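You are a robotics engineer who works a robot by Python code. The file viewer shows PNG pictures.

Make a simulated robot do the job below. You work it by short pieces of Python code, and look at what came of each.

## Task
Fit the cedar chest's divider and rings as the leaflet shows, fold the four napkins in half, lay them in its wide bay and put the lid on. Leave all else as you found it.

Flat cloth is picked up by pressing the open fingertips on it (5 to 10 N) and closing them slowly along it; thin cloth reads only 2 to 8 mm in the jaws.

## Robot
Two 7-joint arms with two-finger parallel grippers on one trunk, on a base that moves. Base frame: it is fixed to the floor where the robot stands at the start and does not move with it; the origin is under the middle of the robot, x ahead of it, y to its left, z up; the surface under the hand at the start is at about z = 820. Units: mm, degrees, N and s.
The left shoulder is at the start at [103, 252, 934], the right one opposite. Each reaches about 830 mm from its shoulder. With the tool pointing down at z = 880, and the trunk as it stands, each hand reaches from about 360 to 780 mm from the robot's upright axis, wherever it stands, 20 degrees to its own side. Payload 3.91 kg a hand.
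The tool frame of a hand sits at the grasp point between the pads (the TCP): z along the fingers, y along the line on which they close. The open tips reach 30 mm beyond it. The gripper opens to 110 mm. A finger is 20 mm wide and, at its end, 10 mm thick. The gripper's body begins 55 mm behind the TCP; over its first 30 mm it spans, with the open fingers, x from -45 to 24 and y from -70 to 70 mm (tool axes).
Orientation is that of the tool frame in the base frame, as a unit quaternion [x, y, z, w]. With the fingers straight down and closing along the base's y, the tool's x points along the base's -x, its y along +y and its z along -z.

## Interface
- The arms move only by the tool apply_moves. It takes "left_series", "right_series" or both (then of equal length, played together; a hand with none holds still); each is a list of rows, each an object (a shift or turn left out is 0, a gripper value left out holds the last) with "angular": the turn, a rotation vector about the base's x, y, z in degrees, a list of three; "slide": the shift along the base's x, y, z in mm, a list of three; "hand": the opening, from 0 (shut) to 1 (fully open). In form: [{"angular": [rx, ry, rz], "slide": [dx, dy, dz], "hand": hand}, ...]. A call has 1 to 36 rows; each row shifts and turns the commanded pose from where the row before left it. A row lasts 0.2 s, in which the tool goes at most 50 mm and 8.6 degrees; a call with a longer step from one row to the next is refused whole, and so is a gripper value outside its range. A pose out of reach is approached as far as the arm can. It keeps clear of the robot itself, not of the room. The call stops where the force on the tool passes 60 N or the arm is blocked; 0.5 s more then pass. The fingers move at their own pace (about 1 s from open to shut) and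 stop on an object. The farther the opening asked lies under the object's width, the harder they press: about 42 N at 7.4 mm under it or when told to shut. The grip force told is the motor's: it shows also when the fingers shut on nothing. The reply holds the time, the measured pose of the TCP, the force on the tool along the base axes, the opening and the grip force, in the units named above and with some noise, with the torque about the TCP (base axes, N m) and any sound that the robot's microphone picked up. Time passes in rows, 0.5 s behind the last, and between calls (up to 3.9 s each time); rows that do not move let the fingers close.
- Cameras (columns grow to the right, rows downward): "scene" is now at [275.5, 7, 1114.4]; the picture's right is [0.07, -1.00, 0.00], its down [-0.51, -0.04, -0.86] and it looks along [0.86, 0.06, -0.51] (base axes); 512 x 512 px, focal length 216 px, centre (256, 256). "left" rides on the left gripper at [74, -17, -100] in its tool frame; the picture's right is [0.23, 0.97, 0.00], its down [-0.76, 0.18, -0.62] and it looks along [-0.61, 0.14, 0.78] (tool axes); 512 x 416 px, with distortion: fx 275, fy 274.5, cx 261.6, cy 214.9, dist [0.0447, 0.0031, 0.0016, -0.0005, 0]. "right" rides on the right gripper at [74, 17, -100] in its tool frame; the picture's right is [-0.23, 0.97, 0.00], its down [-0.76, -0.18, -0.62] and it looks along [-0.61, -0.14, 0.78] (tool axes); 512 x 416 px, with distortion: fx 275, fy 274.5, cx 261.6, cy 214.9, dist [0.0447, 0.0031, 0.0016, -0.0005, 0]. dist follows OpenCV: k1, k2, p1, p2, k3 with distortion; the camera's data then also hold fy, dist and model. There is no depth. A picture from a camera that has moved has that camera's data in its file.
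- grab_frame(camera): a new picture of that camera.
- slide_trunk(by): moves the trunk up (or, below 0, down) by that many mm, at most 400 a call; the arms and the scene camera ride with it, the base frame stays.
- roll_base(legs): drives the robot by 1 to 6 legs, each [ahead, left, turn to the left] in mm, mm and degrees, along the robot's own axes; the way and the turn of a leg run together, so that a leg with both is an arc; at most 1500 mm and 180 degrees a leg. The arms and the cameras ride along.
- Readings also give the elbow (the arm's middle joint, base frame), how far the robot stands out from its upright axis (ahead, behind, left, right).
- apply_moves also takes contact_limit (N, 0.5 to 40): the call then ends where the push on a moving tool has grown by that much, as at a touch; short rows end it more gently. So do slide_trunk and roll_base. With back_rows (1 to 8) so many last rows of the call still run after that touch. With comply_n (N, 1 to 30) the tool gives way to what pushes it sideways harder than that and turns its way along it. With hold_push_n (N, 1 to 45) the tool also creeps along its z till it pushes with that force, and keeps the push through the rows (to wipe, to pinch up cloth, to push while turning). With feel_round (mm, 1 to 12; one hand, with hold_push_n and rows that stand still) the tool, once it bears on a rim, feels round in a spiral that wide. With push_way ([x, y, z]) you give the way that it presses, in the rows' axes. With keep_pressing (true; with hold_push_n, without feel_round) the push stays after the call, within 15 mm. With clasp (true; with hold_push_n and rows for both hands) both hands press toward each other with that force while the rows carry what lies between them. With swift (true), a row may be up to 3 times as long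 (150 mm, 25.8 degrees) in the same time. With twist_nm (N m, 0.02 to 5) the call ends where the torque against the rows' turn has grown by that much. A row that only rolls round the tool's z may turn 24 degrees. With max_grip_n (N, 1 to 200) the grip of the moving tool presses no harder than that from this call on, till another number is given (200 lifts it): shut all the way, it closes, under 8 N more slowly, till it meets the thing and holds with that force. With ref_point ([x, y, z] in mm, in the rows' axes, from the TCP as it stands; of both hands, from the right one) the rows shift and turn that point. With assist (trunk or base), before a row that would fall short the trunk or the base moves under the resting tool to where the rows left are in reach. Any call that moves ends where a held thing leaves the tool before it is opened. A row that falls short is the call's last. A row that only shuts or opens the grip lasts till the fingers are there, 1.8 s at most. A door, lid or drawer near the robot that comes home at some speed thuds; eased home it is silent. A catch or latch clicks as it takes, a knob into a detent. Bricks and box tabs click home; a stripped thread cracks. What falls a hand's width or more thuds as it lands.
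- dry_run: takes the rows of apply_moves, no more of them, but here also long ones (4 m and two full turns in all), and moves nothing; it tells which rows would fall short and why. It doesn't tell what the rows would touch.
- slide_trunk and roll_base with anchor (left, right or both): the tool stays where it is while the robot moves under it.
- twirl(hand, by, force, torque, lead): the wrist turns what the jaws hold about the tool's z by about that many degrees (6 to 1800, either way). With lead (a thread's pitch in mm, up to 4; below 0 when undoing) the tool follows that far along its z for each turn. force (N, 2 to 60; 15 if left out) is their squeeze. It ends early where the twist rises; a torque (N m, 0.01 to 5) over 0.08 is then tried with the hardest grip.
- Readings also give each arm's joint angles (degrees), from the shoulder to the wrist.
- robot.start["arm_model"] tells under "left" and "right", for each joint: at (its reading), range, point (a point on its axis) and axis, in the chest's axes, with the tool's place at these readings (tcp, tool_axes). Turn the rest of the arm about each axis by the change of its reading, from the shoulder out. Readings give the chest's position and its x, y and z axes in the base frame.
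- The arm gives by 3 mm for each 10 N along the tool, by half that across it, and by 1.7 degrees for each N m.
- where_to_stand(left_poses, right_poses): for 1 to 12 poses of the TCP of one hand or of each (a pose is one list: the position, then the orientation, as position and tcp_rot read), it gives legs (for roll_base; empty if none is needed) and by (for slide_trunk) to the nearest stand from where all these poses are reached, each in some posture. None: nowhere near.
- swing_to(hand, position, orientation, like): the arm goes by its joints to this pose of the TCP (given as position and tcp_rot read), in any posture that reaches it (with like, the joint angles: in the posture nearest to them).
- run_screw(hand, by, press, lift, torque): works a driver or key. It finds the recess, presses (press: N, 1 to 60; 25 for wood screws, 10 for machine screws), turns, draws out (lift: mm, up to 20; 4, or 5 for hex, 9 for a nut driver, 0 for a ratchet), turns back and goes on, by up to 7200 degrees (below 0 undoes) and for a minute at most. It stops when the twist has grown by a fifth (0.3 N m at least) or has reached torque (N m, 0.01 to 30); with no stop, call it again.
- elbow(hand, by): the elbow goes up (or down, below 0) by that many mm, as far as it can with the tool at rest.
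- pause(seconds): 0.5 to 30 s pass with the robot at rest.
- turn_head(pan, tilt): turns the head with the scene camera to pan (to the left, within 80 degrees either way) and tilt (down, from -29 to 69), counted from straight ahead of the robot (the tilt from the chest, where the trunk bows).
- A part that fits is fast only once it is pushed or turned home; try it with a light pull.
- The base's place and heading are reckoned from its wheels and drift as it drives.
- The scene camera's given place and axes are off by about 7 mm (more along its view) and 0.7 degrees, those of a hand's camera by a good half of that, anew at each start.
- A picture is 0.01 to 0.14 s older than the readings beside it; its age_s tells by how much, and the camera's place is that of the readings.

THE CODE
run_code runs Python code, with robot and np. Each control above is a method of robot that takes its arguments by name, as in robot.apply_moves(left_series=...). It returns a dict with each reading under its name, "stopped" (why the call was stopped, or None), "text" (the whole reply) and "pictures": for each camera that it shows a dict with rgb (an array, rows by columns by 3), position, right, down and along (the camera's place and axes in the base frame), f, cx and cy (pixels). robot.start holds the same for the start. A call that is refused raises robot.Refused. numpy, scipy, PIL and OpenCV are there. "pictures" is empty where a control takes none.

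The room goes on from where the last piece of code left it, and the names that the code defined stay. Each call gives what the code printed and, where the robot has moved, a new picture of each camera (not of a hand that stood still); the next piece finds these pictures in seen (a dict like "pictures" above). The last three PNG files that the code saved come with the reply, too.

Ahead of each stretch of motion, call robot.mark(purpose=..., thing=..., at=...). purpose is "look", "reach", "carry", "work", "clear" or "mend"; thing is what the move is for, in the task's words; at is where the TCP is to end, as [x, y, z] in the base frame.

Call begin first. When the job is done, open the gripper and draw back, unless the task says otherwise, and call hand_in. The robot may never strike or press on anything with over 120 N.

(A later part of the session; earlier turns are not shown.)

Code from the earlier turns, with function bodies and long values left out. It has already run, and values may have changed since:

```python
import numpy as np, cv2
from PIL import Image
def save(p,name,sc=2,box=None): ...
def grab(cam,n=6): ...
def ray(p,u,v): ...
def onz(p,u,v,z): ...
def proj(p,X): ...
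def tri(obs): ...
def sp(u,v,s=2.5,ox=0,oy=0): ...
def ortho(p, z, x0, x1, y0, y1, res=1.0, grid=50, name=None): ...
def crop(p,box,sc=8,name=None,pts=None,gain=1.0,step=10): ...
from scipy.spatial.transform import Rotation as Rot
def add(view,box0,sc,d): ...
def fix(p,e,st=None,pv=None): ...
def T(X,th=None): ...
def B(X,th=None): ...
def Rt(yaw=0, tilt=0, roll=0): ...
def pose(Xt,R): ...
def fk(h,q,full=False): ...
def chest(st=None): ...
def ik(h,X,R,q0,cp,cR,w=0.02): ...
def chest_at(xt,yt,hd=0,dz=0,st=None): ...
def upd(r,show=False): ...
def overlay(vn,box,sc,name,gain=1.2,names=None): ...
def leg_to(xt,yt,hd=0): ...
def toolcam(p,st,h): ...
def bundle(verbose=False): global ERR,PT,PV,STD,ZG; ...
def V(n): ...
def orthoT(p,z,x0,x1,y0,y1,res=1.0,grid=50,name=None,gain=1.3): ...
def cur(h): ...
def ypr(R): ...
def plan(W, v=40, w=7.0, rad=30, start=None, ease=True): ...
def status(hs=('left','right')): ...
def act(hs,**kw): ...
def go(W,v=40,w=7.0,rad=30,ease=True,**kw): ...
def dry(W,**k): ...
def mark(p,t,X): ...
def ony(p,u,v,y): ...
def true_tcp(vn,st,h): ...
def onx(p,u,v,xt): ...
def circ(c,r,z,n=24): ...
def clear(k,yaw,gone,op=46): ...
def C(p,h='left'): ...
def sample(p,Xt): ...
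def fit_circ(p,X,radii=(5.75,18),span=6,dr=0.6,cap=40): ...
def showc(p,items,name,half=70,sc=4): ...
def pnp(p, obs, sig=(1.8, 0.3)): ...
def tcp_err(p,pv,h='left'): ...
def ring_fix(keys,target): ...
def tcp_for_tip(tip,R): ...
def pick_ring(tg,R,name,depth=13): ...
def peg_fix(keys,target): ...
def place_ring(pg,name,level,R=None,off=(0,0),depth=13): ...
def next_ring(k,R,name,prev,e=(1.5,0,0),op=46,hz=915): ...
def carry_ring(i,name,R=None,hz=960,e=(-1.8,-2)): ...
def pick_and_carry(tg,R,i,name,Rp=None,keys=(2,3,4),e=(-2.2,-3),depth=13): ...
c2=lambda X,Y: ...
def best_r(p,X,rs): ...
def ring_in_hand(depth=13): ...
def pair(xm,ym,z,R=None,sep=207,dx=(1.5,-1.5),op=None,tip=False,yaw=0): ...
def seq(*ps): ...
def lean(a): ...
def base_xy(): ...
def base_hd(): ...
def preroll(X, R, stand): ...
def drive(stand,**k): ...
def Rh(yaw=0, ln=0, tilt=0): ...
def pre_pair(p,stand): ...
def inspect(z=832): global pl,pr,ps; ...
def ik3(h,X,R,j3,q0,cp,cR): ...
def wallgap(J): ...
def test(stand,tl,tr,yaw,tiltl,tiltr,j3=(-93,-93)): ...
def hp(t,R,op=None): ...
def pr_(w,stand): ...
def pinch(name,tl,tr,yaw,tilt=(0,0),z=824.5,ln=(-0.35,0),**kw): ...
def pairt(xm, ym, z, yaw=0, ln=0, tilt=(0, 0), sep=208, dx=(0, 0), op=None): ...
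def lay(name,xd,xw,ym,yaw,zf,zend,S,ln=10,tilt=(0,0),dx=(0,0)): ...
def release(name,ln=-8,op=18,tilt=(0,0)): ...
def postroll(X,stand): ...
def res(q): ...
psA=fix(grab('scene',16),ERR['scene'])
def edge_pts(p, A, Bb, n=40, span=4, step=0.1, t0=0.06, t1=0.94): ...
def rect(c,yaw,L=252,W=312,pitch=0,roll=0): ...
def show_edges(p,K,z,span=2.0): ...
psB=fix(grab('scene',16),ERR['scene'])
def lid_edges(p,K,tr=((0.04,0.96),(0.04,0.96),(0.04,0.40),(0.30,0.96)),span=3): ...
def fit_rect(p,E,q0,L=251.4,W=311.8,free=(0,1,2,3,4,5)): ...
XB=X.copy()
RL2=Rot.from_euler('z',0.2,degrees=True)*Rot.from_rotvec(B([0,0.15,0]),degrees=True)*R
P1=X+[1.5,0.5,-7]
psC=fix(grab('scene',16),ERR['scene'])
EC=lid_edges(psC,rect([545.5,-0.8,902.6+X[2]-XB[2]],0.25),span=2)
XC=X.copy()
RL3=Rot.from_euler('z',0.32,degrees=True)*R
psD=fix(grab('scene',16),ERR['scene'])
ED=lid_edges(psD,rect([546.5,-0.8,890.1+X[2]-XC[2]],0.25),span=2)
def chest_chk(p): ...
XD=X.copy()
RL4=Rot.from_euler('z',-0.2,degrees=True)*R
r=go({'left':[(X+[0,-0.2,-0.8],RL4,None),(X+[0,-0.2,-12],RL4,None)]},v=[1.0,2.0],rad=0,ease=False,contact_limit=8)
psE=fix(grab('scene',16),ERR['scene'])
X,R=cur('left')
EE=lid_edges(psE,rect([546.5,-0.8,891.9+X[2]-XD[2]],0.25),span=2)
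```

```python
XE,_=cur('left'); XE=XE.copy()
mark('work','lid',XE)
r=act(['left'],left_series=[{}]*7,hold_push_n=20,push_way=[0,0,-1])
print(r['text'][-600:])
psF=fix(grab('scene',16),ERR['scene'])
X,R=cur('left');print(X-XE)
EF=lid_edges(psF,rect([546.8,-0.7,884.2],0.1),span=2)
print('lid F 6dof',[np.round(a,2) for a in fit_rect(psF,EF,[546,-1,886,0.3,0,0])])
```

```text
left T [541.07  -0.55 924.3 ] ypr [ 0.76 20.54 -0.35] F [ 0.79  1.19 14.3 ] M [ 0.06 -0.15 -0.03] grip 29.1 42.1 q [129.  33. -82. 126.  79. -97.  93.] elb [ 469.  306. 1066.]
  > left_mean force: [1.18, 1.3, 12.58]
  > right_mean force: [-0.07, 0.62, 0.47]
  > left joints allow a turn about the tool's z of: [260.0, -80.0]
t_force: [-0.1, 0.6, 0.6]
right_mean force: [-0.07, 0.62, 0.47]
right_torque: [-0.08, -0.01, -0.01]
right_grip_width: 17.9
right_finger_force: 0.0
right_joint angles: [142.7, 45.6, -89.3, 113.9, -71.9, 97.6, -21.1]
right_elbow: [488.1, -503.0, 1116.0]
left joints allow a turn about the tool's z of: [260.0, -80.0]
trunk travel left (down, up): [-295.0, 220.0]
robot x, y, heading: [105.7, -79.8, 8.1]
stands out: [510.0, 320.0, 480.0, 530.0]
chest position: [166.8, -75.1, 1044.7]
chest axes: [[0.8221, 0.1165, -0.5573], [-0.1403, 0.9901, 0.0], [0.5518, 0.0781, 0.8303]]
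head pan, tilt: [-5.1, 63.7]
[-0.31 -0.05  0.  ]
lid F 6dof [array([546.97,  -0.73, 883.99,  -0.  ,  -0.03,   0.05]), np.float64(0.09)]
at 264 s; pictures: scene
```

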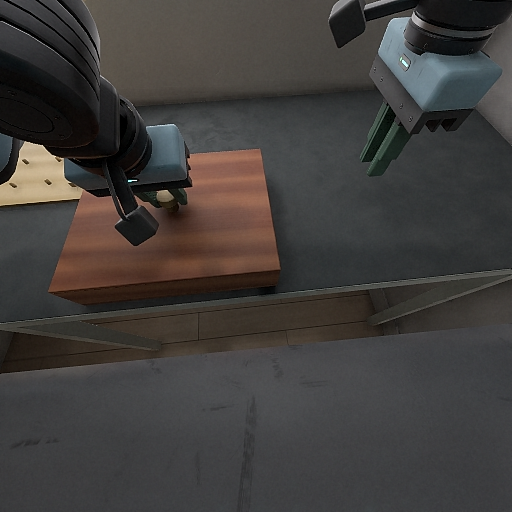

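```python
X,R=cur('left')
END=np.array([540,215,1010.])
print(dry({'left':[(X+[-8,0,55],R,None),(END,R,None)]}))
mark('clear','lid',END)
r=act(['left'],left_series=[{'slide':[0,0,3.0]},{'slide':[0,0,2.8]},{'hand':70/110}])
```

```text
every row is in reach
None
left T [541.45  -0.71 922.1 ] ypr [ 0.85 19.73 -0.29] F [-0.28  0.15  0.2 ] M [-0.02 -0.02 -0.02] grip 70.3 0.1 q [129.  33. -82. 126.  80. -97.  92.] elb [ 469.  305. 1065.]
  > left joints allow a turn about the tool's z of: [260.0, -80.0]
at 265 s; pictures: scene, left
```

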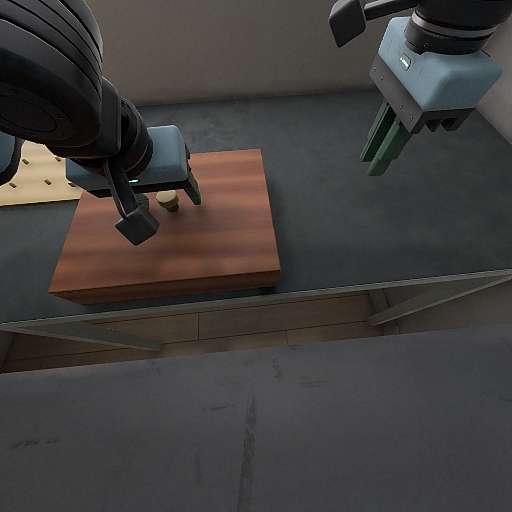

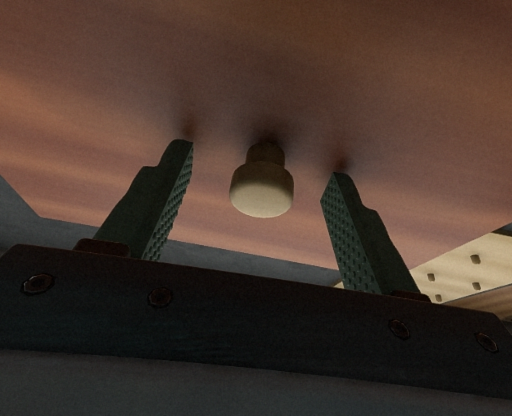

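```python
X,R=cur('left')
r=go({'left':[(X+[-8,0,65],R,None),(END,R,None)]},v=[28,40],rad=25)
psG=fix(grab('scene',16),ERR['scene'])
Image.fromarray(psG['rgb']).resize((1024,1024),Image.BICUBIC).save('a.png')
EG=lid_edges(psG,rect([546.8,-0.7,884.0],0.1),tr=((0.04,0.96),(0.04,0.96),(0.04,0.8),(0.4,0.96)),span=2)
print('lid G 6dof',[np.round(a,2) for a in fit_rect(psG,EG,[546,-1,886,0.3,0,0])]); print(chest_chk(psG))
crop(psG,(25,130,300,315),4,'b.png',gain=1.6);
status()
```

```text
left T [ 539.23  215.51 1010.  ] ypr [ 0.76 19.84 -0.4 ] F [-0.44 -0.23 -0.1 ] M [ 0.03 -0.06  0.  ] grip 70.3 0.0 q [ 134.   70.  -71.  126.   94. -101.   58.] elb [ 316.  452. 1069.]
  > left joints allow a turn about the tool's z of: [230.0, -110.0]
lid G 6dof [array([546.92,  -0.76, 884.12,  -0.  ,  -0.02,   0.06]), np.float64(0.08)]
[np.float64(421.52), np.float64(-0.49), np.float64(156.82), np.float64(-157.01)]
left T [ 539.23  215.51 1010.  ] ypr [ 0.76 19.84 -0.4 ] F [-0.44 -0.23 -0.1 ] M [ 0.03 -0.06  0.  ] grip 70.3 0.0 q [ 134.   70.  -71.  126.   94. -101.   58.] elb [ 316.  452. 1069.]
right T [ 539.8  -299.52  975.1 ] ypr [-90.1   -0.01  -0.16] F [0.05 0.3  0.5 ] M [-0.04  0.01  0.  ] grip 17.9 0.1 q [143.  46. -89. 114. -72.  98. -21.] elb [ 405. -572. 1115.]
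at 267 s; pictures: scene, left, a.png, b.png
```

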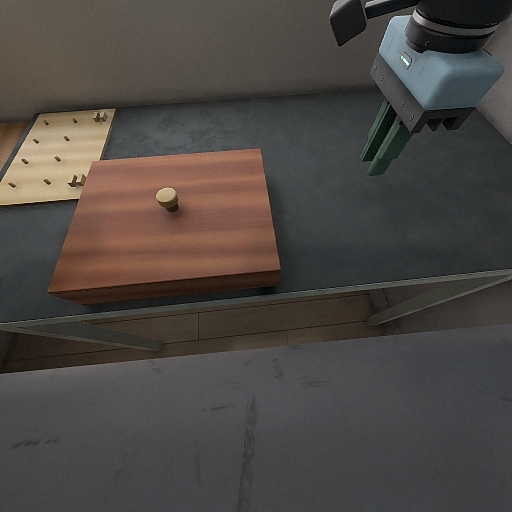

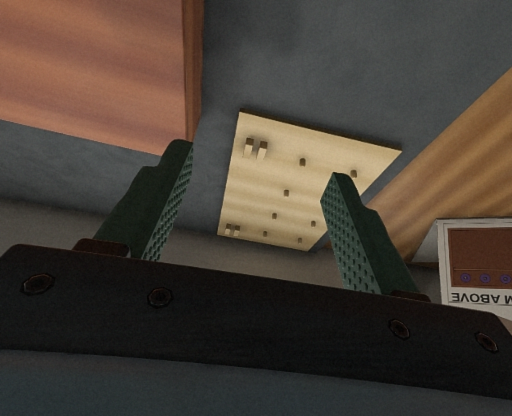

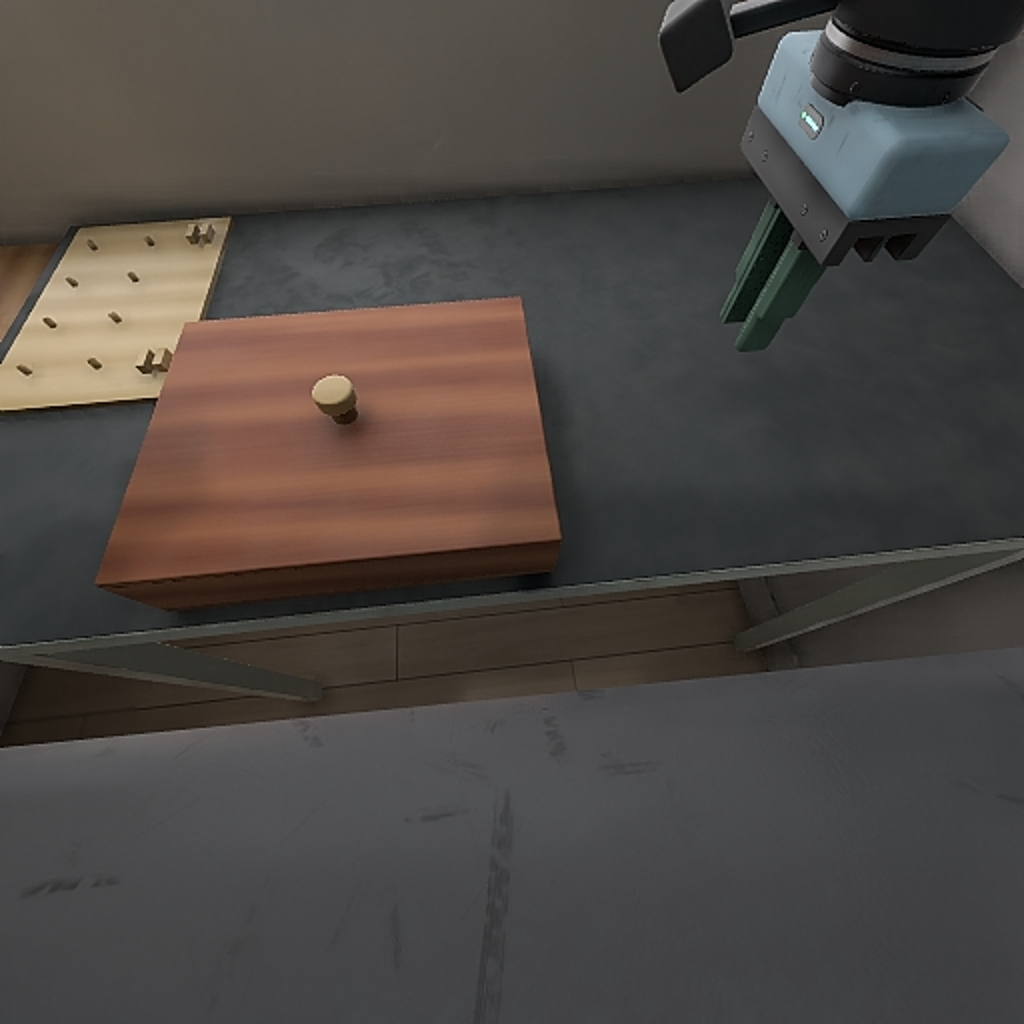

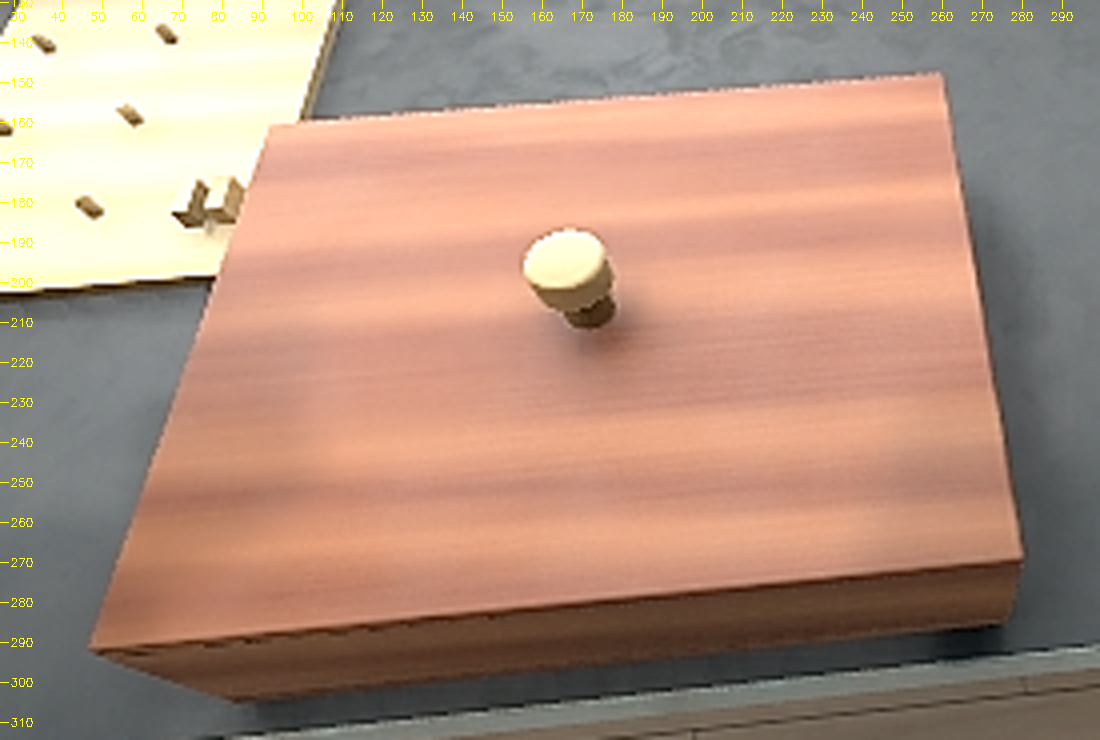

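```python
pl=C(grab('left',12),'left')
crop(pl,(120,0,260,170),6,'a.png',gain=2.2);
```

```text
at 267 s; pictures: a.png
```

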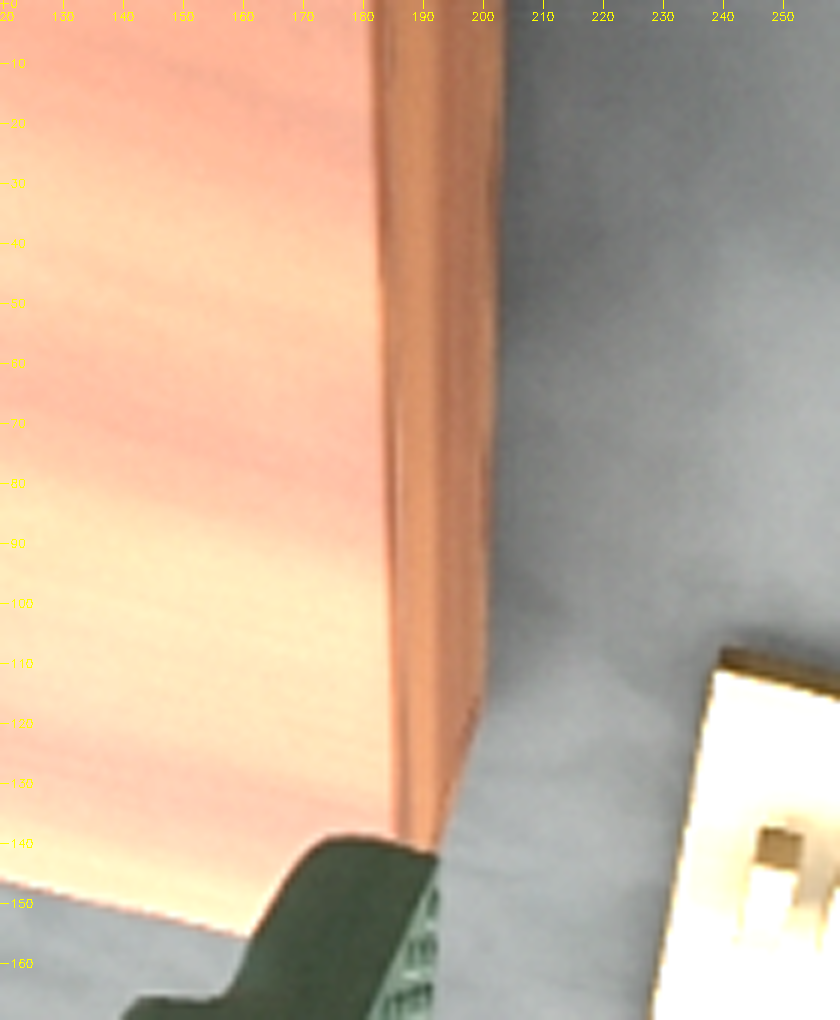

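Request:
hand_in()

```text
Handed in.
```

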